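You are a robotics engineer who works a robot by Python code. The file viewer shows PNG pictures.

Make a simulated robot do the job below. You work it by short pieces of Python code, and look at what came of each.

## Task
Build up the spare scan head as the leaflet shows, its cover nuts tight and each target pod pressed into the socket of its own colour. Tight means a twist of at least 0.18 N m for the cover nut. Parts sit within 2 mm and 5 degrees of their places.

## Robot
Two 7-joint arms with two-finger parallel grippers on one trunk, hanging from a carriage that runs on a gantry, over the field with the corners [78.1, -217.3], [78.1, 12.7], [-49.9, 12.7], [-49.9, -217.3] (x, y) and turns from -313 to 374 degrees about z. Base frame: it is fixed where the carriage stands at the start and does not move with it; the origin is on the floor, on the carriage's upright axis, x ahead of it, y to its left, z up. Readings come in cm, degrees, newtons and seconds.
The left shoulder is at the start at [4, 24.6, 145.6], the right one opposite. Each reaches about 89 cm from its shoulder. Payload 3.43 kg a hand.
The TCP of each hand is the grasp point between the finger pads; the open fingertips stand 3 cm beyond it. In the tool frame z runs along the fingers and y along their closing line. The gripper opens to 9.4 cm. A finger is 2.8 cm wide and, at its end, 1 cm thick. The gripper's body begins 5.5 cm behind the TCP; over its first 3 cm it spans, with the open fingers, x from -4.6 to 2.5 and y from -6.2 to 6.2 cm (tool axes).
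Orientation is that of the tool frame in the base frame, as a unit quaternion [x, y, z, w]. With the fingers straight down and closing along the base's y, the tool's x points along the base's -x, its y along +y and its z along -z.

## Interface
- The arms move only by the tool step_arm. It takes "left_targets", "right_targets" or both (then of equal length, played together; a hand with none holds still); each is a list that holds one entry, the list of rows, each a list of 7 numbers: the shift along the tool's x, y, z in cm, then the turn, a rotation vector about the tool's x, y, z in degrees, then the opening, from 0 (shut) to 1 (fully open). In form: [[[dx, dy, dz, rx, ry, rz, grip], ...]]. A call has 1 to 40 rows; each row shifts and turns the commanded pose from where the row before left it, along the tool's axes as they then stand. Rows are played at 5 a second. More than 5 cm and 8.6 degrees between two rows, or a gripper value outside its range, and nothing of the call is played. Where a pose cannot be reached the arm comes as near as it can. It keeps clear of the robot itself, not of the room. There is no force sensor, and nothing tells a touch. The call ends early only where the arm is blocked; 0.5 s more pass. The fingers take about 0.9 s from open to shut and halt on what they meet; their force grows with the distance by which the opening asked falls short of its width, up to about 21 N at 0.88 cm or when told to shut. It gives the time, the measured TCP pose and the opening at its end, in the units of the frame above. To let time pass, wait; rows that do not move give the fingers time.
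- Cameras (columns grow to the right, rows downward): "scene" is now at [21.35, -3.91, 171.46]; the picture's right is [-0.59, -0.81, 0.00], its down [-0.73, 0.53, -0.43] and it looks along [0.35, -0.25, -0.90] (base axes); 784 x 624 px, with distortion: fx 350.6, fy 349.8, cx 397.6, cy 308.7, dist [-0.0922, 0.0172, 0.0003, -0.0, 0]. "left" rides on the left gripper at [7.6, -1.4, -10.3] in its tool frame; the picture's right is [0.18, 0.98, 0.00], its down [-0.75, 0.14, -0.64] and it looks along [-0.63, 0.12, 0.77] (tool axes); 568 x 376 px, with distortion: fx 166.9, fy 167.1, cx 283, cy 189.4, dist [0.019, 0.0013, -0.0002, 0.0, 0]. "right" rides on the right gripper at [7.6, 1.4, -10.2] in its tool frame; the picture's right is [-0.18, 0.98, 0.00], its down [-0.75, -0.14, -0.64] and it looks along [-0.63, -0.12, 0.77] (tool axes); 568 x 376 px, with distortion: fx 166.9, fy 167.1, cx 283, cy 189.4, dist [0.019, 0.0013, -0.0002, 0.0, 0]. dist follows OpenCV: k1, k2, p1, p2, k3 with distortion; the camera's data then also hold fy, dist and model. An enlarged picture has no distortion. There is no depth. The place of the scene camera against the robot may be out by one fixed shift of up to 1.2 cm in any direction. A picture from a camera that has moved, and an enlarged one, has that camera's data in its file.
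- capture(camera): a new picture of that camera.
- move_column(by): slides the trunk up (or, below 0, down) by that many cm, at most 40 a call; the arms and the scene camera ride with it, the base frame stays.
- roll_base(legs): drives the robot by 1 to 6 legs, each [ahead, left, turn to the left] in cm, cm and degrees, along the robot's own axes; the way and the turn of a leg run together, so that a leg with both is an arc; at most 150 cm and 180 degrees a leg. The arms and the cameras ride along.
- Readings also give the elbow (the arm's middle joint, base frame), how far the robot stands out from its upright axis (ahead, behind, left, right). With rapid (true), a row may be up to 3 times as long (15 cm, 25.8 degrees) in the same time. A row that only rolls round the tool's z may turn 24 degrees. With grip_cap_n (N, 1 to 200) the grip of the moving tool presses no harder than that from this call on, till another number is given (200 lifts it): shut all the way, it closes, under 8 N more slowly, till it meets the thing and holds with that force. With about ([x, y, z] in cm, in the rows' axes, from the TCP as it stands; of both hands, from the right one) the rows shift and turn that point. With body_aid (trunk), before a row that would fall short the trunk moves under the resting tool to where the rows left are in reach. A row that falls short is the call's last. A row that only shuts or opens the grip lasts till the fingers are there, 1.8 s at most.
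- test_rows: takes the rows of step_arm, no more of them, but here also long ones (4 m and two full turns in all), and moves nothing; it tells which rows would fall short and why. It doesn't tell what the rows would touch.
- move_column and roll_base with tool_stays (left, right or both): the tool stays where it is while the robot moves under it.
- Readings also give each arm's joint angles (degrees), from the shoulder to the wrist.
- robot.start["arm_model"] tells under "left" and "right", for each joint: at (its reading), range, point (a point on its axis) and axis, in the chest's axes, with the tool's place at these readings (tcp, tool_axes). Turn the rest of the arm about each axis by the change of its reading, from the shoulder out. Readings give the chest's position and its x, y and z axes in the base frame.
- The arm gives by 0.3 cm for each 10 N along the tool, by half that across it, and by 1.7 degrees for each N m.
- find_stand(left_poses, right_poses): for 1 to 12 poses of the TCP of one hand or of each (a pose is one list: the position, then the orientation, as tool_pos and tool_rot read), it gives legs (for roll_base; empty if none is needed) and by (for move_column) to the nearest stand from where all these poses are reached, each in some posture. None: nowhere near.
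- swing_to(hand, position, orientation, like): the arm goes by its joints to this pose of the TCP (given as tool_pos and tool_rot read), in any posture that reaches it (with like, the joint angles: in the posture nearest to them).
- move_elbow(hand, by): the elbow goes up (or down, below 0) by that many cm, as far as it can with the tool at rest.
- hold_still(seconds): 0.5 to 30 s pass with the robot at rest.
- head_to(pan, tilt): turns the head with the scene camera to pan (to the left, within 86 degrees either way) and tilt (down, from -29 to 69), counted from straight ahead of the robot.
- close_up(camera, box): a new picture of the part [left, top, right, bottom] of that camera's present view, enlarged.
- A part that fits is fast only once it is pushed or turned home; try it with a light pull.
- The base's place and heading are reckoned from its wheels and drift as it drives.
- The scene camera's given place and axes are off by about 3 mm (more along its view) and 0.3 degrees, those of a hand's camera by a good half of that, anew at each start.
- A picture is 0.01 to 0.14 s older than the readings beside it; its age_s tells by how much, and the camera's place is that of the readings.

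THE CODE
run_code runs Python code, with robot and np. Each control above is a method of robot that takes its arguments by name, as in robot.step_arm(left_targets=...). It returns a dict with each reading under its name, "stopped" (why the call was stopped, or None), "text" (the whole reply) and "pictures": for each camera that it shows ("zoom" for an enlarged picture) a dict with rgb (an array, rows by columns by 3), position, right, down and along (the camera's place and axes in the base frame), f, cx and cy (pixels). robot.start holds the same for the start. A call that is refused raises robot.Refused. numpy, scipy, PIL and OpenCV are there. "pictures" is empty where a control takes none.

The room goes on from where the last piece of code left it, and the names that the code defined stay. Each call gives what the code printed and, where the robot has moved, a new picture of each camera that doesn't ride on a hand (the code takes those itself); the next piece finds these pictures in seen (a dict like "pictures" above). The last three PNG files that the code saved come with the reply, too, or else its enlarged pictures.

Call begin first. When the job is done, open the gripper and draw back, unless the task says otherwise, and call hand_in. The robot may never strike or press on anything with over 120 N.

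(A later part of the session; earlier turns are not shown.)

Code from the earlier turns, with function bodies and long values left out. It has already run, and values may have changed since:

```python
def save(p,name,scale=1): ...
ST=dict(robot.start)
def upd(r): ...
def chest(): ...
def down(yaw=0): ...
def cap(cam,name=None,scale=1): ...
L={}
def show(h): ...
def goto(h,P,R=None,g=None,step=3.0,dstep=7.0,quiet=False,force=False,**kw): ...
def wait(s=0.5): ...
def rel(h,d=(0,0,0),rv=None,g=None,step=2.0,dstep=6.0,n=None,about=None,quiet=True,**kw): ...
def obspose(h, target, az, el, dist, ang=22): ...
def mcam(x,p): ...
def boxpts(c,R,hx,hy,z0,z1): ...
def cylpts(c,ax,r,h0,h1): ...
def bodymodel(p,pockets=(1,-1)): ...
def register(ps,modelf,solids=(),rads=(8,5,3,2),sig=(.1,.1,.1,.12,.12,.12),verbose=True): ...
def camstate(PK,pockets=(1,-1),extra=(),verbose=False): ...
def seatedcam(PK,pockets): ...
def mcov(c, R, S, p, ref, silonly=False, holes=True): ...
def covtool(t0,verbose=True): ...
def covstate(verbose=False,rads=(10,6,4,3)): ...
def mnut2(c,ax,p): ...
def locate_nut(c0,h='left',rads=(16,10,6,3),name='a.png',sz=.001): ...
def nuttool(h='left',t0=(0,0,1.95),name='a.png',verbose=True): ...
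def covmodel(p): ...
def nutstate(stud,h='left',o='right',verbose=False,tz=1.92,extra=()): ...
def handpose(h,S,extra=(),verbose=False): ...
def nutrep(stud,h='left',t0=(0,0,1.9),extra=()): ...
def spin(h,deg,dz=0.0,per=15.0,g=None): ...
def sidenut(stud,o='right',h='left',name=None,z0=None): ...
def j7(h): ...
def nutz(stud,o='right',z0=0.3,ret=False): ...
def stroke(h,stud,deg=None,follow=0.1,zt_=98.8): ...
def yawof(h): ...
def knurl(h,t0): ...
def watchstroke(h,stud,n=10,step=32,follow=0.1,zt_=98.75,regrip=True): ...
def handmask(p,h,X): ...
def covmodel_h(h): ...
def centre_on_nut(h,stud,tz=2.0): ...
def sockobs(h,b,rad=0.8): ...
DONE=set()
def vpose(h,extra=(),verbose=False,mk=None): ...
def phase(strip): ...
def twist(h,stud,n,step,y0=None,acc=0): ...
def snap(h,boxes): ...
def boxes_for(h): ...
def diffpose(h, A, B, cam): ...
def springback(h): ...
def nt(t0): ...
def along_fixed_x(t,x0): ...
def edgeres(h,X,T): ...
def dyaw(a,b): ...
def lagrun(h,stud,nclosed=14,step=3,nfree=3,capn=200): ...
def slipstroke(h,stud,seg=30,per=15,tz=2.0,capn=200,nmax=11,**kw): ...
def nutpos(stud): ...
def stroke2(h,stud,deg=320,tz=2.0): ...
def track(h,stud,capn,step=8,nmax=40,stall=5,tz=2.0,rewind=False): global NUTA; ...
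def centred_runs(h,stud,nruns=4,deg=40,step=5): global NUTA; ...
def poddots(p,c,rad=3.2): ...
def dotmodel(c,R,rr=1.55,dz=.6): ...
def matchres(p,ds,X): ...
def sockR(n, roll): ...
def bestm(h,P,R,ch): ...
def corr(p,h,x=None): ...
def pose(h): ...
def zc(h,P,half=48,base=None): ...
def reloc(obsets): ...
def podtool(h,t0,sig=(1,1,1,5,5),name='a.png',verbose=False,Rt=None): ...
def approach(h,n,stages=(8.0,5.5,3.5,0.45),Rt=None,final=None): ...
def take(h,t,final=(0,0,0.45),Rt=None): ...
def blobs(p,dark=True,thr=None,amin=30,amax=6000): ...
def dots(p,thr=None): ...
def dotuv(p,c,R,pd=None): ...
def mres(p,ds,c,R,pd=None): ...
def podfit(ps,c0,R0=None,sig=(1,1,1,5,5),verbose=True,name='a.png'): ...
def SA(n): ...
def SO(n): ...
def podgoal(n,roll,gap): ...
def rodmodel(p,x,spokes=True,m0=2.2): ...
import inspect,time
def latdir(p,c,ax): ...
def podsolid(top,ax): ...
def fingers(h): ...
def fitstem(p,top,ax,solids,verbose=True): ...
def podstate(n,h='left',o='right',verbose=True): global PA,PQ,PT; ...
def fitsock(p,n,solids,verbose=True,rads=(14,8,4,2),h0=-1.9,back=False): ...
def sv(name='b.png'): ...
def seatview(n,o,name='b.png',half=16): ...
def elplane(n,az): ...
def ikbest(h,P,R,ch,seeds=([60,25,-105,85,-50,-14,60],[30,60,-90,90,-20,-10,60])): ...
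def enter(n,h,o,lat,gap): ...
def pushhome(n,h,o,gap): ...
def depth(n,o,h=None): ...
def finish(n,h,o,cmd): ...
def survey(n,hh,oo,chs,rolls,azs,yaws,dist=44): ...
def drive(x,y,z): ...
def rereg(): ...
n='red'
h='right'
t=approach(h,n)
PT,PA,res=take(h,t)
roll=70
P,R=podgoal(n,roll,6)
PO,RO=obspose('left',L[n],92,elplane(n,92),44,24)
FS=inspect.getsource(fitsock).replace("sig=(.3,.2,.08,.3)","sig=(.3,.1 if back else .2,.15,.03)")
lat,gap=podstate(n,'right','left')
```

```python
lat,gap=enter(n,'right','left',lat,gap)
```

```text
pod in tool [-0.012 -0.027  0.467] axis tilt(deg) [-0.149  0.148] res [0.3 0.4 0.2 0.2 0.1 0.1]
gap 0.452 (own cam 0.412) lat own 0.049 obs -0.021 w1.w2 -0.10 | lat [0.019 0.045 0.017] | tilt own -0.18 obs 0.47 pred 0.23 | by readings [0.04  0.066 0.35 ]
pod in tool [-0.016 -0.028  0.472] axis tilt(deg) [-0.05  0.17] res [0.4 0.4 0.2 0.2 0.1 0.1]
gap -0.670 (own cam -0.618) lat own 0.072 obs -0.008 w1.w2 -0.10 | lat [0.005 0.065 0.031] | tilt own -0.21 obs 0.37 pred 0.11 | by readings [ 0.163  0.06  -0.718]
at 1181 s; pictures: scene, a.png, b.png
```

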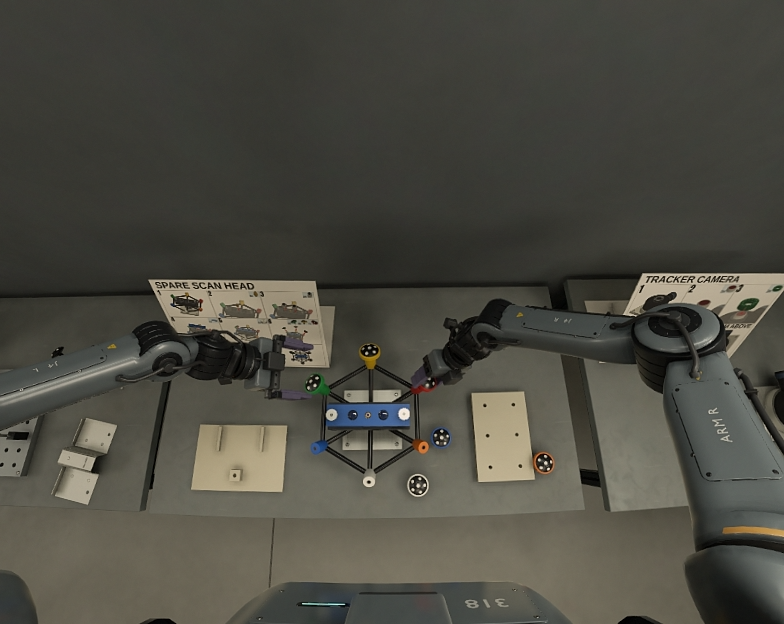

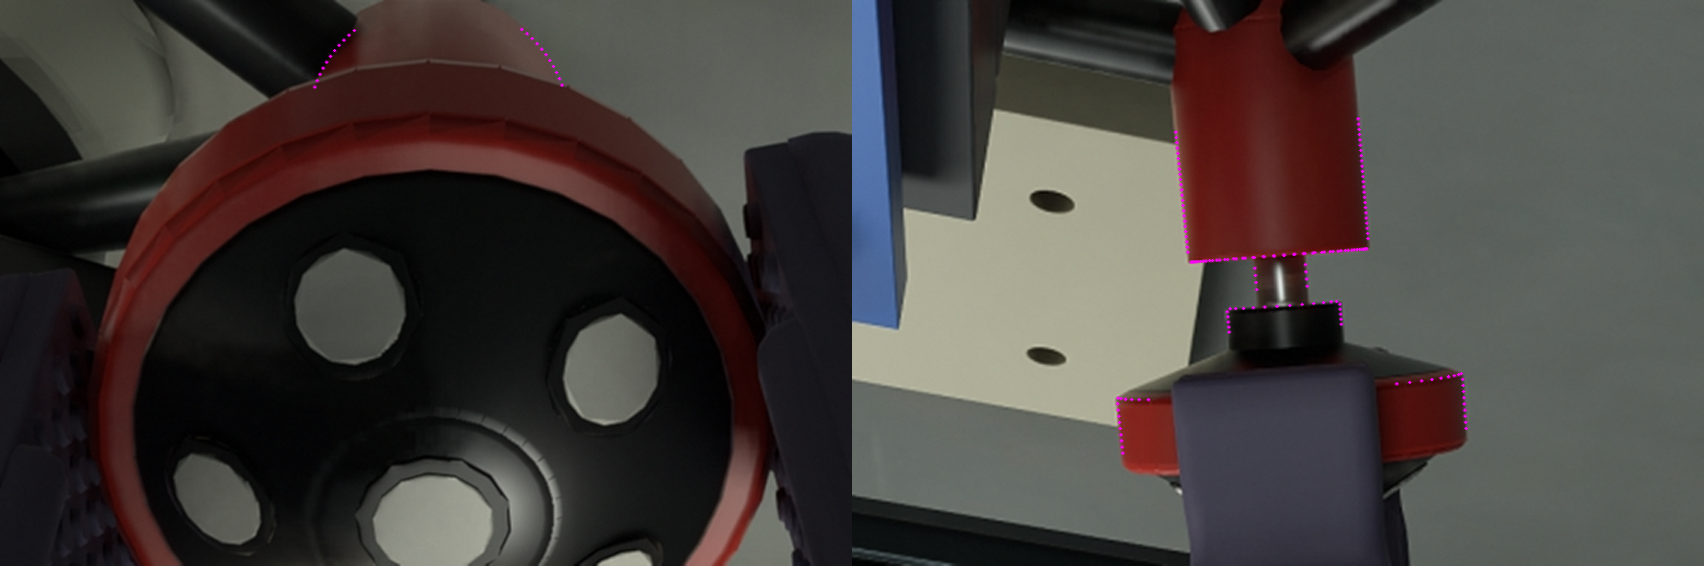

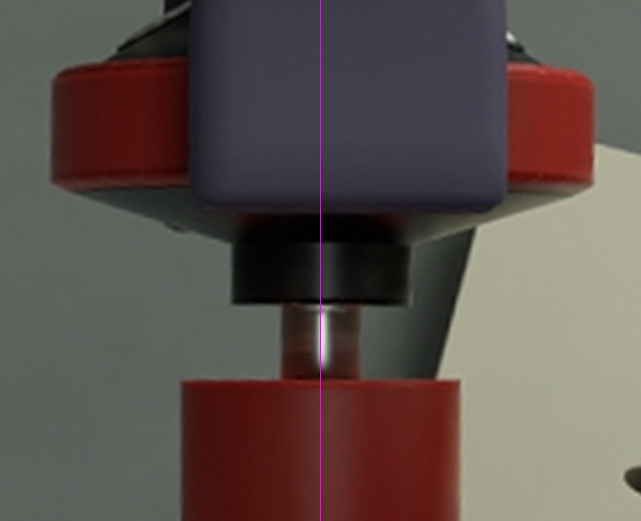

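```python
cmd,g=pushhome(n,'right','left',gap)
if g<-1.3: print(finish(n,'right','left',cmd))
```

```text
pod in tool [-0.012 -0.027  0.47 ] axis tilt(deg) [-0.011  0.122] res [0.3 0.4 0.3 0.2 0.1 0.1]
gap -1.267 (own cam -1.346) lat own 0.082 obs -0.007 w1.w2 -0.10 | lat [0.005 0.074 0.036] | tilt own -0.24 obs 0.13 pred -0.17 | by readings [ 0.146  0.027 -1.33 ]
   commanded -1.55 seen -1.267
pod in tool [-0.01  -0.029  0.472] axis tilt(deg) [0.09  0.166] res [0.3 0.4 0.3 0.2 0.1 0.1]
gap -1.424 (own cam -1.440) lat own 0.068 obs -0.005 w1.w2 -0.10 | lat [0.002 0.061 0.03 ] | tilt own -0.24 obs -0.04 pred -0.38 | by readings [ 0.223  0.075 -1.483]
   commanded -1.95 seen -1.424
pod in tool [-0.006 -0.031  0.47 ] axis tilt(deg) [0.329 0.109] res [0.3 0.4 0.2 0.2 0.1 0.1]
gap -1.415 (own cam -1.440) lat own 0.058 obs -0.002 w1.w2 -0.10 | lat [0.    0.052 0.026] | tilt own -0.18 obs -0.22 pred -0.62 | by readings [ 0.213  0.078 -1.487]
   commanded -2.25 seen -1.415
width 6.48
width 5.38
pod in tool [ 0.09  -0.035  1.065] axis tilt(deg) [-0.077 -0.127] res [0.3 0.3 0.1 0.1 0.  0.1]
view angle over face plane 0.15303004846295706
   tip depth -1.390
width 7.16
pod in tool [ 0.173 -0.109  5.154] axis tilt(deg) [ 0.004 -0.334] res [0.1 0.  0.  0.  0.1 0. ]
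width 0.02
press: moved 0.3425352005920546 of 1.0
view angle over face plane 0.16840566676218502
   tip depth -1.504
True
at 1203 s; pictures: scene, a.png, b.png
```

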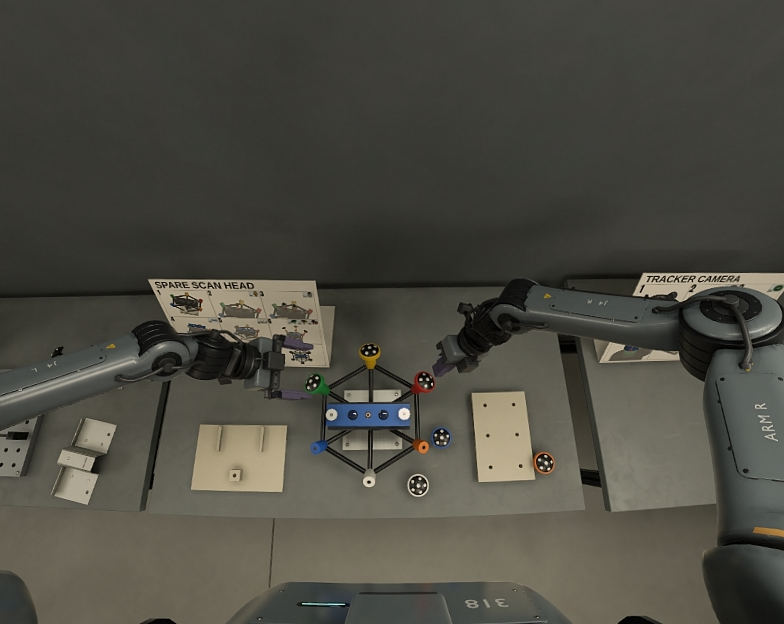

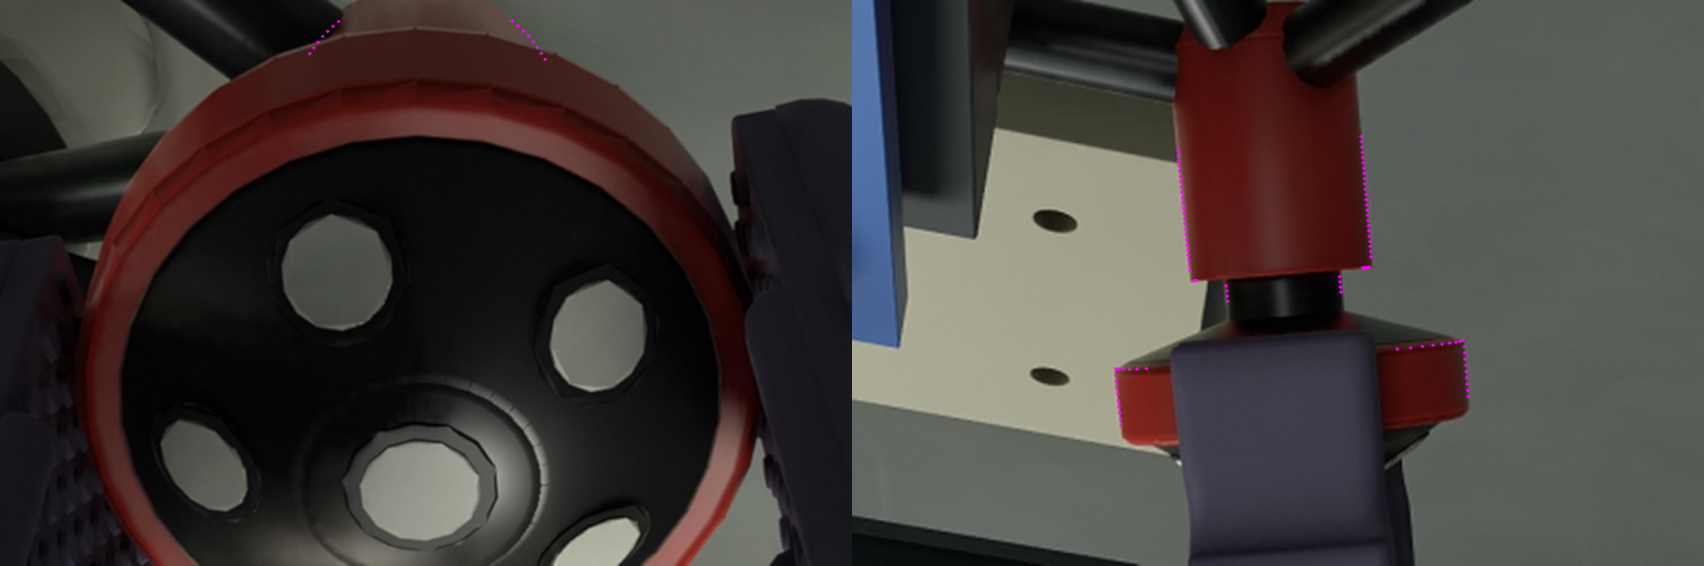

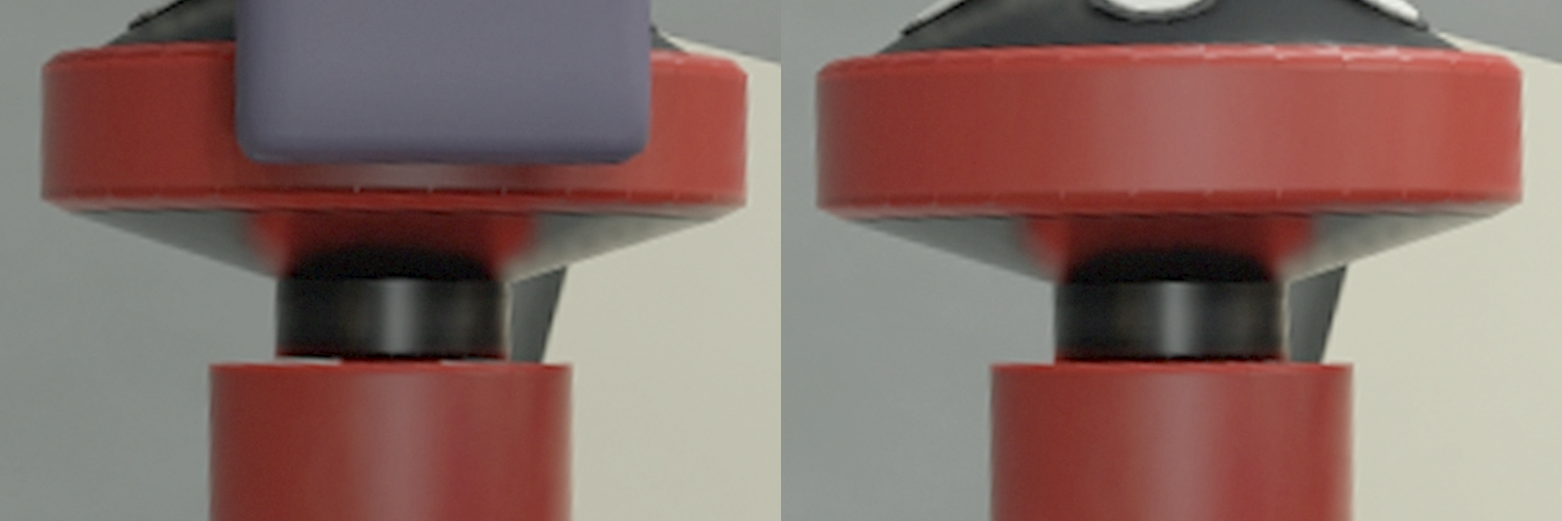

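```python
DONE.add('red'); rel('right',SA(n)*3+[0,-3,4],step=2); rel('left',[0,3,3],step=2)
survey('orange','right','left',[(44,-80,155),(34,-85,157),(28,-90,155)],(-70,-45,110,135),(90,110,130),(90,))
print()
survey('white','right','left',[(34,-85,157),(25,-73,157),(25,-85,155)],(-90,0,180),(70,80,90,100),(0,90))
```

```text
CH [ 44. -80. 155.]
  pick 90 55 [ 18.  61. -92.  89. -18. -27.  10.]
  roll -70 yaw -13 33 (array([ 13.,  48., -89., 111.,   2., -38., 101.]), array([  54., -128.,  131.]), array([ 59., -97., 112.]))
  roll -45 yaw 11 33 (array([ 15.,  48., -92., 111.,   3., -38.,  77.]), array([  55., -128.,  131.]), array([ 59., -97., 112.]))
  roll 110 yaw 167 33 (array([  23.,   47., -100.,  111.,    5.,  -38.,  -74.]), array([  57., -127.,  132.]), array([ 59., -97., 112.]))
  roll 135 yaw -169 33 (array([  23.,   47., -101.,  111.,    5.,  -38.,  -98.]), array([  57., -127.,  132.]), array([ 59., -97., 112.]))
  obs 90 [ 67. -59. 108.] 20 [0.29, -0.14, -0.29, 0.14] (array([ 32.,  76., -86., 124., -28.,  -3.,  25.]), array([ 54., -23., 146.]), array([ 67., -47., 123.]))
  obs 110 [ 57. -59. 105.] 19 [0.59, 0.2, -0.59, -0.19] (array([ 10.,  79., -96., 125.,  12.,  -2.,  17.]), array([ 49., -23., 146.]), array([ 52., -46., 119.]))
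  obs 130 [ 47. -62. 100.] 36 [0.84, 0.54, -0.84, -0.54] (array([-19.,  60., -93., 108.,  47.,  10.,  14.]), array([ 41., -27., 137.]), array([ 37., -50., 111.]))
CH [ 34. -85. 157.]
  pick 90 54 [ 28.  48. -92.  77. -30. -25.  15.]
  roll -70 yaw -13 47 (array([ 19.,  35., -79.,  97., -15., -36., 108.]), array([  48., -127.,  129.]), array([ 59., -97., 112.]))
  roll -45 yaw 11 47 (array([ 21.,  35., -82.,  97., -14., -35.,  85.]), array([  49., -127.,  130.]), array([ 59., -97., 112.]))
  roll 110 yaw 167 47 (array([ 32.,  35., -97.,  97., -10., -34., -60.]), array([  53., -127.,  132.]), array([ 59., -97., 112.]))
  roll 135 yaw -169 47 (array([ 34.,  35., -99.,  97., -10., -34., -84.]), array([  54., -127.,  132.]), array([ 59., -97., 112.]))
  obs 90 [ 67. -59. 108.] 38 [0.29, -0.14, -0.29, 0.14] (array([ 43.,  70., -87., 106., -36.,  11.,  25.]), array([ 48., -30., 147.]), array([ 67., -47., 123.]))
  obs 110 [ 57. -59. 105.] 30 [0.59, 0.2, -0.59, -0.19] (array([ 17.,  79., -87., 114.,  -1.,   7.,  28.]), array([ 41., -28., 148.]), array([ 52., -46., 119.]))
  obs 130 [ 47. -62. 100.] 39 [0.84, 0.54, -0.84, -0.54] (array([ -5.,  66., -93., 105.,  39.,   9.,  27.]), array([ 36., -31., 140.]), array([ 37., -50., 111.]))
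CH [ 28. -90. 155.]
  pick 90 47 [ 38.  41. -97.  75. -37. -25.  24.]
  roll -70 yaw -13 50 (array([ 30.,  27., -82.,  90., -23., -36., 119.]), array([  48., -127.,  128.]), array([ 59., -97., 112.]))
  roll -45 yaw 11 50 (array([ 33.,  27., -86.,  90., -22., -35.,  97.]), array([  49., -127.,  129.]), array([ 59., -97., 112.]))
  roll 110 yaw 167 49 (array([ 40.,  26., -96.,  90., -20., -33., -50.]), array([  52., -127.,  131.]), array([ 59., -97., 112.]))
  roll 135 yaw -169 49 (array([ 42.,  26., -98.,  90., -19., -33., -74.]), array([  53., -127.,  131.]), array([ 59., -97., 112.]))
  obs 90 [ 67. -59. 108.] 44 [0.29, -0.14, -0.29, 0.14] (array([ 57.,  69., -95.,  96., -40.,  22.,  24.]), array([ 44., -35., 147.]), array([ 67., -47., 123.]))
  obs 110 [ 57. -59. 105.] 35 [0.59, 0.2, -0.59, -0.19] (array([ 25.,  81., -84., 109., -10.,  15.,  32.]), array([ 36., -32., 148.]), array([ 52., -46., 119.]))
  obs 130 [ 47. -62. 100.] 38 [0.84, 0.54, -0.84, -0.54] (array([  4.,  74., -94., 106.,  33.,  12.,  34.]), array([ 33., -34., 142.]), array([ 37., -50., 111.]))

CH [ 34. -85. 157.]
  pick 0 34 [ 14.  11. -76.  68. -31. -57. 102.]
  pick 90 33 [ 22.  10. -88.  66. -38. -51.  29.]
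  roll -90 yaw -90 21 (array([  19.,   -2., -111.,   74.,   45.,  -77.,  157.]), array([  48., -105.,  125.]), array([ 46., -73., 112.]))
  roll 0 yaw 0 21 (array([  23.,   -2., -113.,   76.,   34.,  -79.,   80.]), array([  50., -106.,  125.]), array([ 46., -73., 112.]))
  roll 180 yaw 180 19 (array([  32.,   -4., -113.,   78.,  -21.,  -80.,  -46.]), array([  55., -104.,  128.]), array([ 46., -73., 112.]))
  obs 70 [ 69. -45. 100.] 25 [0.98, -0.22, 0.22] (array([  56.,   45., -122.,   44.,  -40.,   71.,  -11.]), array([ 59., -38., 141.]), array([ 75., -31., 111.]))
  obs 80 [ 64. -43.  98.] 32 [1.0, -0.02, 0.02] (array([  43.,   49., -115.,   42.,  -23.,   76.,    2.]), array([ 54., -36., 139.]), array([ 67., -27., 107.]))
  obs 90 [ 59. -42.  94.] 31 [0.98, 0.18, -0.18] (array([  25.,   48., -101.,   33.,   -0.,   83.,   18.]), array([ 48., -37., 134.]), array([ 59., -24., 102.]))
  obs 100 [ 54. -42.  91.] -1 [0.93, 0.37, -0.37] None
CH [ 25. -73. 157.]
  pick 0 43 [ 24.  22. -76.  67. -41. -44. 106.]
  pick 90 43 [ 35.  21. -96.  67. -41. -34.  33.]
  roll -90 yaw -90 41 (array([ 17.,  18., -93.,  89.,  38., -67., 147.]), array([  38., -105.,  125.]), array([ 46., -73., 112.]))
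  roll 0 yaw 0 42 (array([  24.,   19., -100.,   90.,   28.,  -70.,   73.]), array([  42., -106.,  127.]), array([ 46., -73., 112.]))
  roll 180 yaw 180 33 (array([  43.,   14., -114.,   91.,  -19.,  -71.,  -48.]), array([  51., -103.,  132.]), array([ 46., -73., 112.]))
  obs 70 [ 69. -45. 100.] 27 [0.98, -0.22, 0.22] (array([  59.,   31., -120.,   39.,  -33.,   68.,    6.]), array([ 54., -33., 140.]), array([ 75., -31., 111.]))
  obs 80 [ 64. -43.  98.] 37 [1.0, -0.02, 0.02] (array([  48.,   39., -110.,   43.,  -26.,   67.,    9.]), array([ 49., -29., 138.]), array([ 67., -27., 107.]))
  obs 90 [ 59. -42.  94.] 43 [0.98, 0.18, -0.18] (array([  34.,   44., -101.,   45.,   -9.,   68.,   19.]), array([ 44., -27., 135.]), array([ 59., -24., 102.]))
  obs 100 [ 54. -42.  91.] 37 [0.93, 0.37, -0.37] (array([ 18.,  41., -88.,  39.,   4.,  71.,  25.]), array([ 38., -28., 131.]), array([ 50., -24.,  97.]))
CH [ 25. -85. 155.]
  pick 0 30 [ 22.   7. -70.  59. -41. -54. 104.]
  pick 90 29 [ 31.   6. -86.  58. -47. -44.  31.]
  roll -90 yaw -90 23 (array([ 22.,   0., -98.,  76.,  29., -75., 159.]), array([  42., -107.,  124.]), array([ 46., -73., 112.]))
  roll 0 yaw 0 24 (array([  26.,    1., -100.,   77.,   17.,  -76.,   83.]), array([  44., -107.,  124.]), array([ 46., -73., 112.]))
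  roll 180 yaw 180 21 (array([  36.,   -2., -103.,   76.,  -26.,  -75.,  -51.]), array([  48., -106.,  127.]), array([ 46., -73., 112.]))
  obs 70 [ 69. -45. 100.] 15 [0.98, -0.22, 0.22] (array([  56.,   34., -132.,   23.,   -2.,   87.,   26.]), array([ 52., -43., 137.]), array([ 75., -31., 111.]))
  obs 80 [ 64. -43.  98.] 16 [1.0, -0.02, 0.02] (array([  44.,   37., -118.,   18.,    0.,   90.,   28.]), array([ 48., -42., 133.]), array([ 67., -27., 107.]))
  obs 90 [ 59. -42.  94.] -1 [0.98, 0.18, -0.18] None
  obs 100 [ 54. -42.  91.] -1 [0.93, 0.37, -0.37] None
at 1205 s; pictures: scene
```

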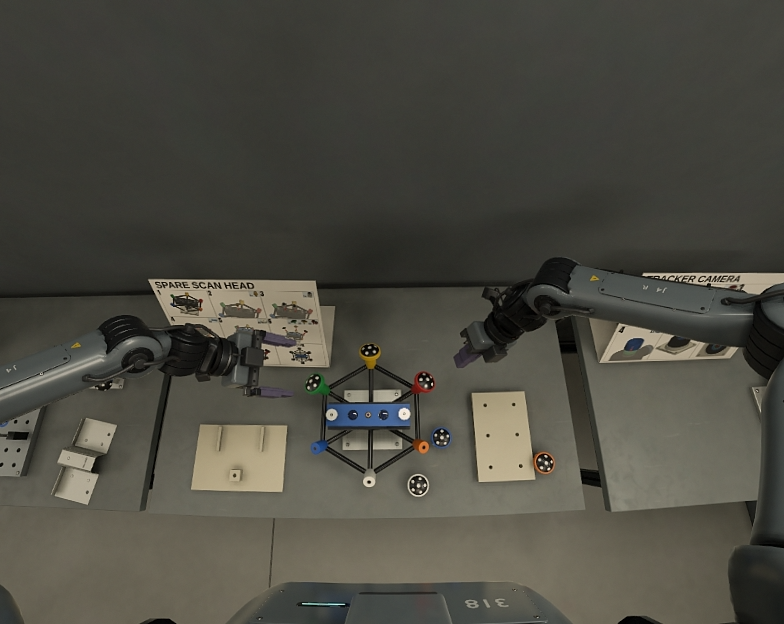

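```python
n='orange'; h='right'
goto('right',[80,-98,108],down(120),g=7/9.4)
drive(30,-85,157)
goto('right',[58,-97,106],down(90)); wait(); rereg()
goto(h,[L[n+'pod'][0],L[n+'pod'][1],102],down(90)); goto(h,L[n+'pod']+[0,0,11],down(90)); wait()
t=approach(h,n); print(t)
```

```text
err [ 0.306 -0.133 -0.03 ] [-0.    -0.    -0.359] q [77.8, 37.6, -114.4, 110.2, -62.8, -19.8, 39.8] w 7.04
None
None
chest [ 29.73 -84.93 156.97]
left [ 66.498 -61.56  113.61 ] rot vs down [-29.695 -31.064 -84.331] w 9.37 q [75.6, 69.0, -116.1, 111.4, -29.2, 12.1, 38.7] t 1210.5
right [  65.96  -103.372  110.11 ] rot vs down [ -0.     -0.    119.641] w 7.04 q [78.2, 37.5, -114.8, 110.4, -62.7, -19.6, 39.9] t 1210.5
err [-0.057 -0.073  0.09 ] [-0.162 -0.    -0.332] q [66.1, 28.8, -112.4, 112.7, -65.7, -32.1, 80.8] w 7.04
left 1
right 1
reloc [ 0.099 -0.14  -0.236] res px [ 0.8 -0.7  0.6 -1.2]
err [ 0.174  0.123 -0.27 ] [-0.081  0.081  0.242] q [67.9, 58.2, -120.6, 105.7, -43.8, -23.1, 40.0] w 7.04
err [ 0.014 -0.197  0.15 ] [-0.081  0.081  0.242] q [60.5, 52.5, -120.8, 95.4, -36.3, -21.8, 36.1] w 7.04
pod in tool [0.135 0.191 7.974] axis tilt(deg) [0.147 0.099] res [0.1 0.  0.1 0.1 0.1 0. ]
pod in tool [0.045 0.047 5.455] axis tilt(deg) [0.314 0.156] res [0.1 0.  0.1 0.1 0.1 0.1]
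pod in tool [-0.081  0.023  3.573] axis tilt(deg) [0.429 0.088] res [0.1 0.1 0.1 0.  0.  0. ]
pod in tool [0.04  0.004 0.392] axis tilt(deg) [0.528 0.066] res [0.2 0.  0.1 0.1 0.1 0.1]
[0.04  0.004 0.392]
at 1222 s; pictures: scene, c.png, a.png
```

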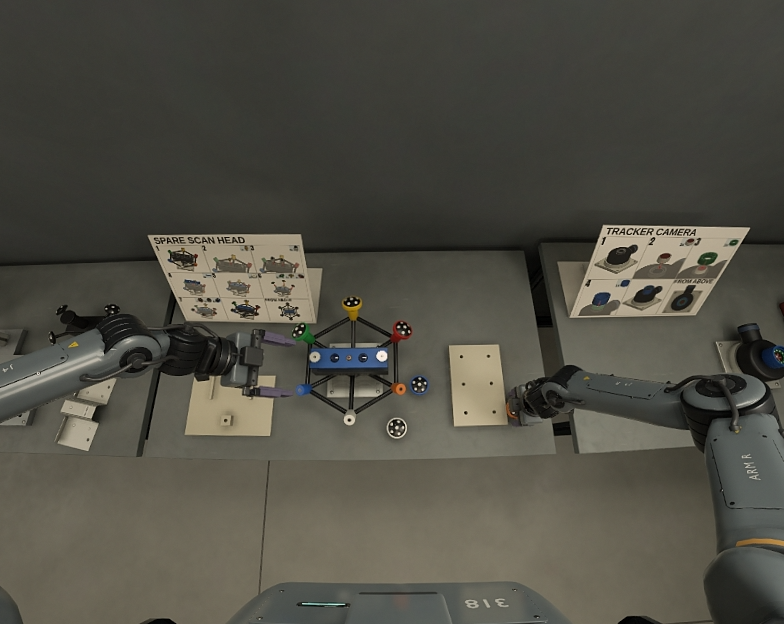

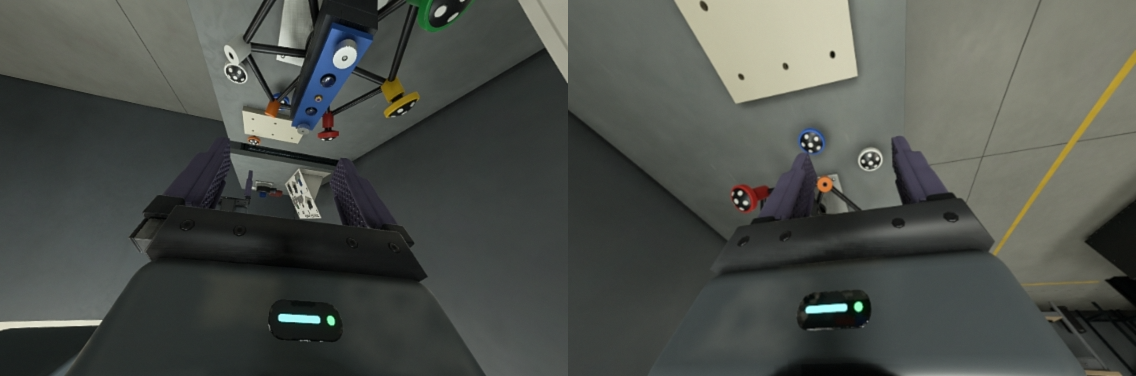

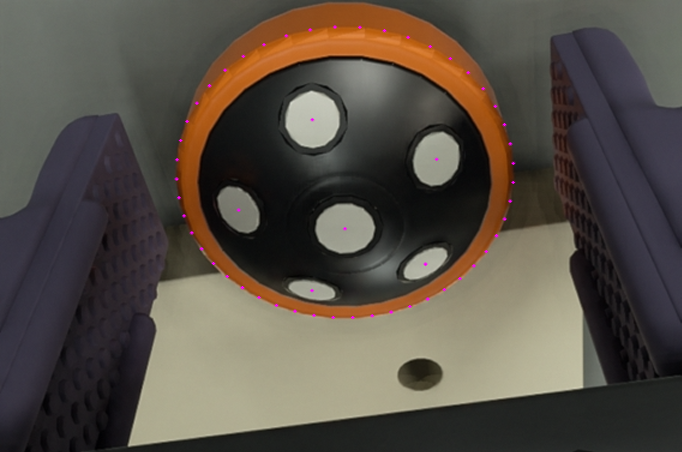

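```python
PT,PA,res=take(h,t)
assert 5.1<ST[h+'_gripper_width']<5.5 and (res<1).sum()>=4
rel(h,[0,0,18],step=3)
roll=-55; P,R=podgoal(n,roll,6); print(P)
goto(h,[P[0],P[1]-8,104],R); goto(h,P,R); goto(h,*podgoal(n,roll,2.0),step=1); wait()
PO,RO=obspose('left',L[n],90,elplane(n,90),44,24)
goto('left',PO+[0,0,3],RO); goto('left',PO,RO); wait()
lat,gap=podstate(n,'right','left')
```

```text
width 5.31
width 5.22
pod in tool [ 0.014 -0.021  0.394] axis tilt(deg) [0.676 0.105] res [0.2 0.  0.1 0.  0.1 0.1]
[ 62.341 -91.111 101.169]
err [ 0.161 -0.009 -0.06 ] [ 0.119 -0.112 -0.044] q [49.2, 53.6, -104.3, 112.7, -17.9, -26.7, 113.9] w 5.22
err [ 0.083  0.132 -0.039] [-0.037 -0.016  0.071] q [46.5, 39.4, -104.4, 104.9, -17.2, -32.6, 117.3] w 5.22
err [-0.283 -0.042 -0.045] [0.078 0.059 0.227] q [43.8, 34.6, -104.2, 97.0, -14.8, -30.2, 115.0] w 5.22
err [ 0.06  -0.117 -0.13 ] [-0.254 -0.25   0.18 ] q [73.2, 68.3, -117.0, 105.7, -27.8, 16.7, 33.8] w 9.37
err [-0.11   0.103  0.21 ] [ 0.258  0.305 -0.191] q [70.0, 65.3, -117.3, 101.5, -25.6, 17.3, 32.6] w 9.37
pod in tool [ 0.011 -0.021  0.391] axis tilt(deg) [0.629 0.203] res [0.2 0.1 0.1 0.1 0.1 0.1]
fit [0.066 0.078 0.083 3.381] sd [0.004 0.054 0.018 0.024] n 48 inl 0.85 med 0.46
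fit [-0.092  0.025 -0.011  3.4  ] sd [0.004 0.004 0.093 0.03 ] n 96 inl 0.96 med 0.29
fit [-0.115  0.073 -0.492  0.06 ] sd [0.005 0.011 0.156 0.095] n 69 inl 0.97 med 0.44
gap 2.122 (own cam 2.023) lat own -0.102 obs 0.264 w1.w2 0.05 | lat [-0.255  0.132 -0.007] | tilt own -0.05 obs -0.57 pred -0.08 | by readings [-0.063  0.357  2.049]
at 1236 s; pictures: scene, a.png
```

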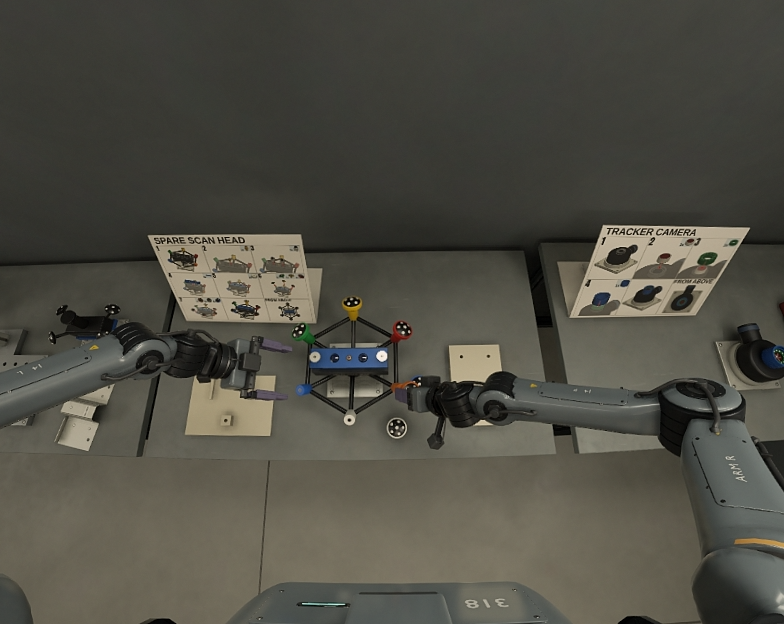

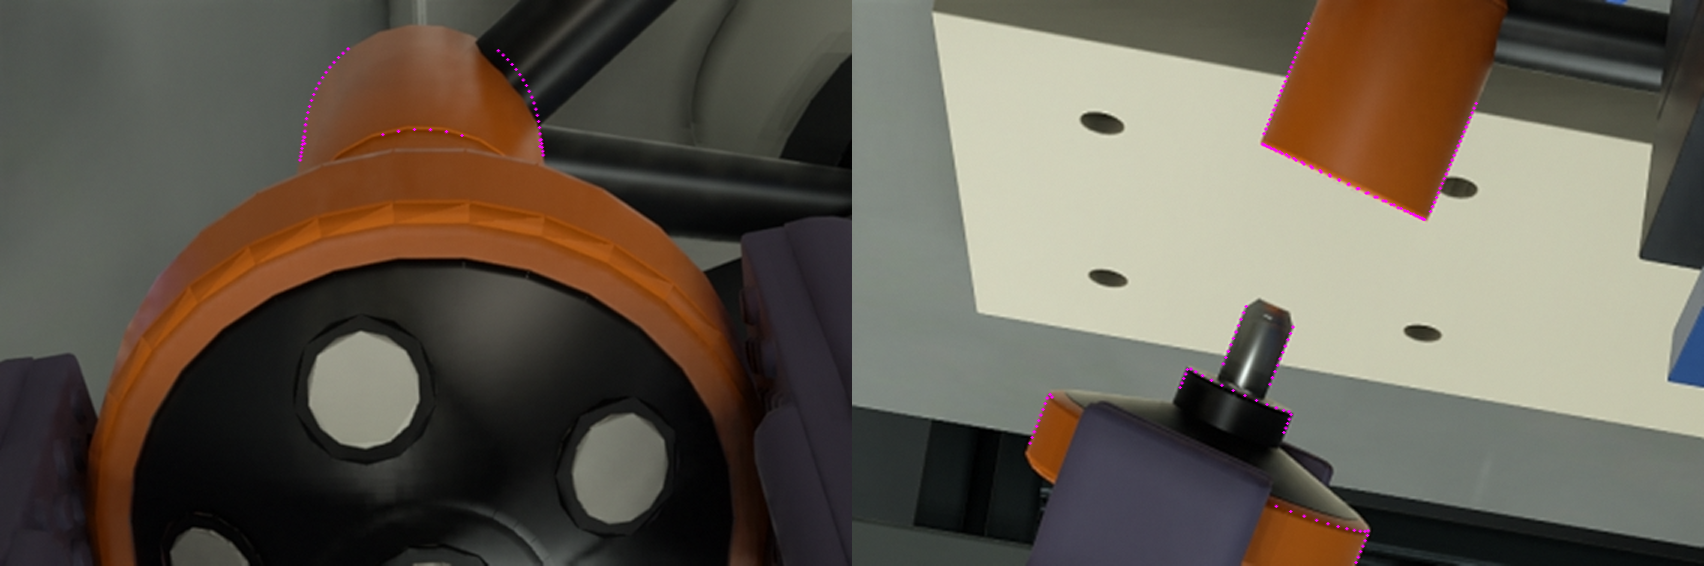

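```python
rel(h,-lat*.8-SA(n)*(gap-.7),step=.5); wait()
lat,gap=podstate(n,'right','left'); sv();
```

```text
pod in tool [ 0.006 -0.022  0.401] axis tilt(deg) [0.725 0.151] res [0.3 0.1 0.1 0.1 0.2 0.2]
fit [ 0.175  0.078 -0.087  3.393] sd [0.004 0.076 0.021 0.029] n 30 inl 0.9 med 0.34
fit [-0.089  0.022 -0.011  3.4  ] sd [0.004 0.004 0.093 0.03 ] n 96 inl 0.97 med 0.29
fit [-0.141 -0.024 -0.563  0.04 ] sd [0.004 0.008 0.141 0.081] n 70 inl 0.97 med 0.11
gap 0.731 (own cam 0.640) lat own 0.029 obs 0.083 w1.w2 0.03 | lat [-0.081 -0.015 -0.031] | tilt own 0.07 obs -0.55 pred 0.01 | by readings [0.122 0.199 0.755]
at 1237 s; pictures: scene, a.png, b.png
```

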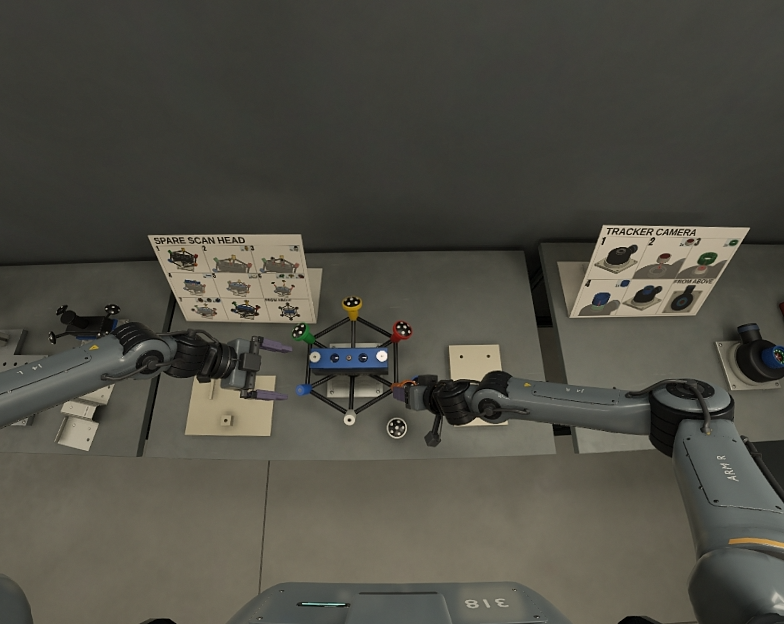

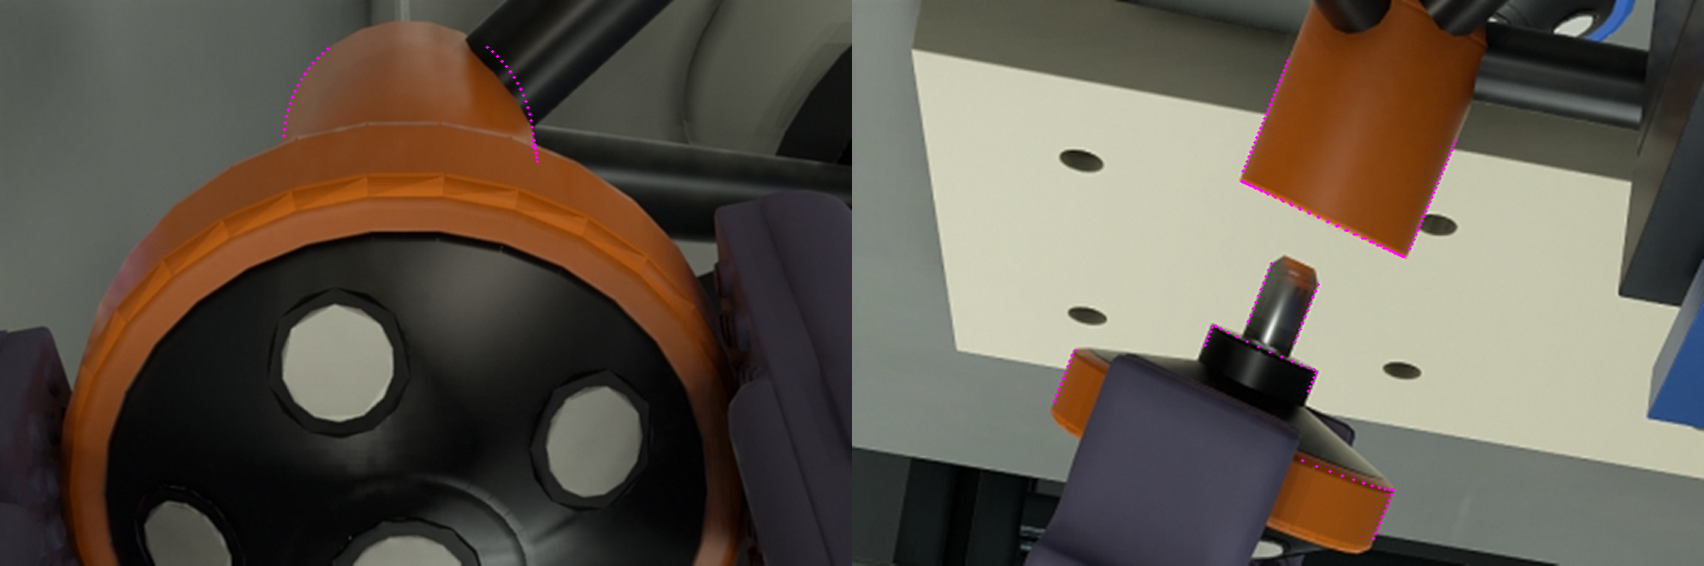

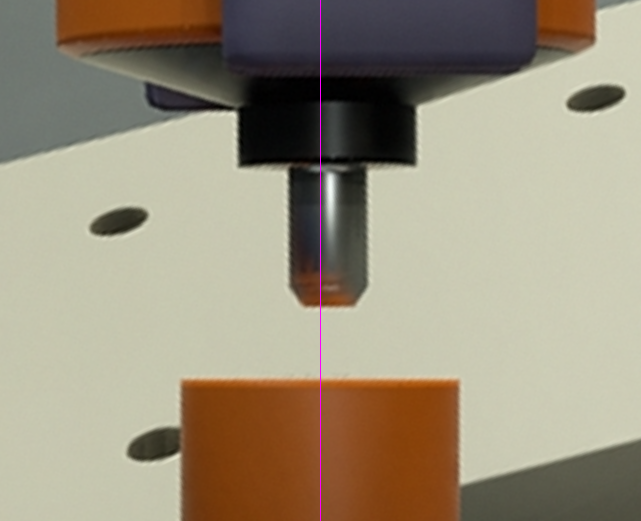

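```python
lat,gap=enter(n,'right','left',lat,gap)
```

```text
pod in tool [ 0.005 -0.021  0.4  ] axis tilt(deg) [0.718 0.195] res [0.3 0.1 0.1 0.1 0.1 0.1]
gap 0.434 (own cam 0.508) lat own 0.031 obs 0.033 w1.w2 0.02 | lat [-0.032 -0.023 -0.021] | tilt own 0.09 obs -0.51 pred 0.01 | by readings [0.199 0.132 0.49 ]
pod in tool [ 0.004 -0.022  0.401] axis tilt(deg) [0.678 0.114] res [0.3 0.1 0.1 0.1 0.2 0.2]
gap -0.573 (own cam -0.622) lat own -0.100 obs -0.006 w1.w2 0.04 | lat [0.006 0.088 0.046] | tilt own 0.33 obs -0.60 pred -0.04 | by readings [ 0.181  0.001 -0.557]
at 1241 s; pictures: scene, a.png, b.png
```

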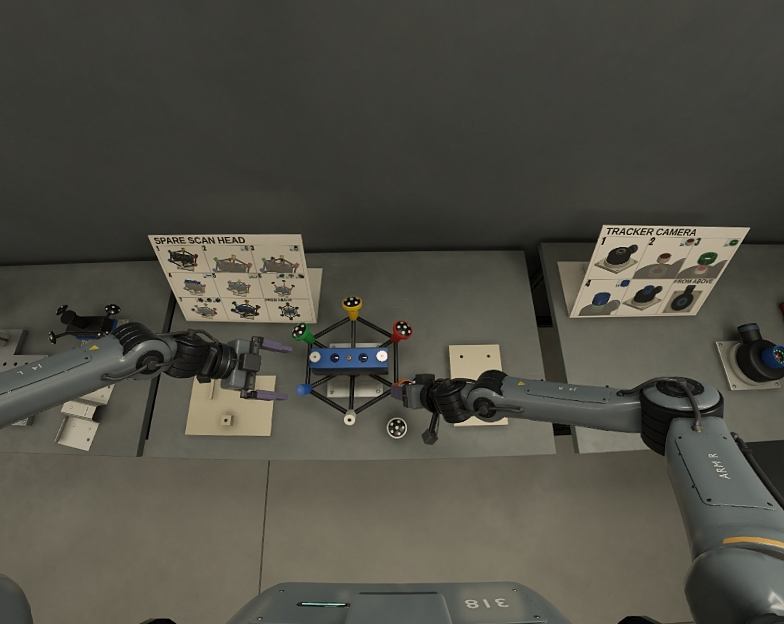

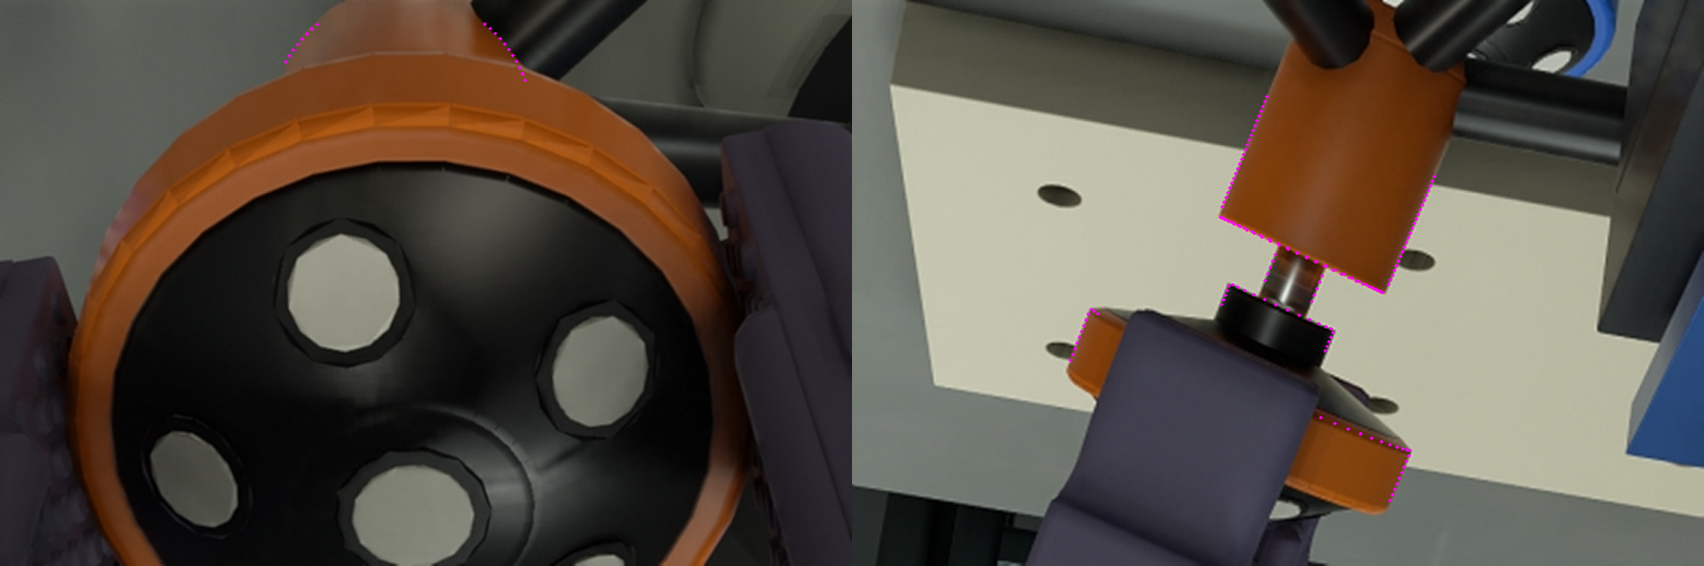

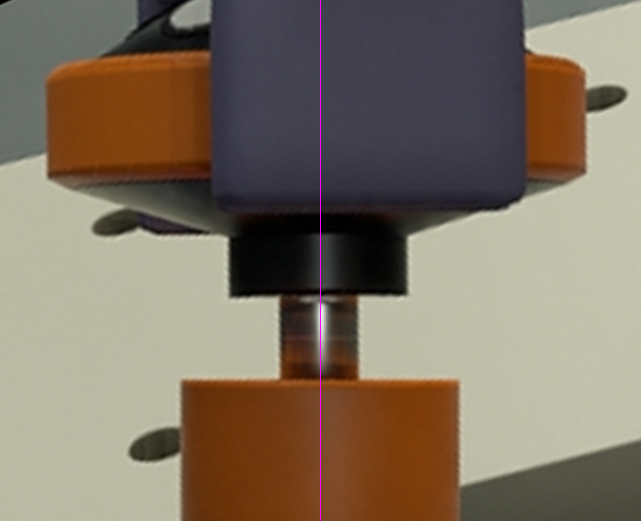

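```python
cmd,g=pushhome(n,'right','left',gap)
if g<-1.3: print(finish(n,'right','left',cmd))
```

```text
pod in tool [ 0.013 -0.021  0.387] axis tilt(deg) [0.54  0.115] res [0.3 0.  0.1 0.1 0.2 0.1]
gap -1.315 (own cam -1.200) lat own 0.025 obs -0.015 w1.w2 0.02 | lat [ 0.015 -0.024 -0.008] | tilt own 0.31 obs -0.43 pred -0.17 | by readings [ 0.162  0.002 -1.309]
   commanded -1.55 seen -1.315
pod in tool [ 0.013 -0.02   0.39 ] axis tilt(deg) [0.655 0.117] res [0.3 0.1 0.1 0.1 0.2 0.2]
gap -1.424 (own cam -1.579) lat own -0.121 obs -0.016 w1.w2 0.03 | lat [0.016 0.106 0.058] | tilt own 0.39 obs -0.20 pred 0.07 | by readings [ 0.08   0.011 -1.388]
   commanded -1.95 seen -1.424
pod in tool [ 0.026 -0.016  0.354] axis tilt(deg) [1.002 0.3  ] res [0.2 0.1 0.1 0.1 0.1 0.1]
gap -1.425 (own cam -1.580) lat own -0.107 obs -0.017 w1.w2 0.04 | lat [0.016 0.093 0.051] | tilt own 0.25 obs 0.08 pred 0.44 | by readings [ 0.083  0.012 -1.384]
   commanded -2.25 seen -1.425
width 6.55
width 5.3
pod in tool [ 0.087 -0.039  0.957] axis tilt(deg) [ 0.732 -0.786] res [0.2 0.  0.1 0.1 0.1 0.1]
view angle over face plane 0.4447199238348368
   tip depth -1.455
width 7.2
pod in tool [ 0.011 -0.116  5.072] axis tilt(deg) [ 0.37  -0.588] res [0.  0.  0.1 0.1 0.1 0. ]
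width 0.0
press: moved 0.38363327368356304 of 1.0
view angle over face plane 0.44745147043072464
   tip depth -1.471
True
at 1263 s; pictures: scene, a.png, b.png
```

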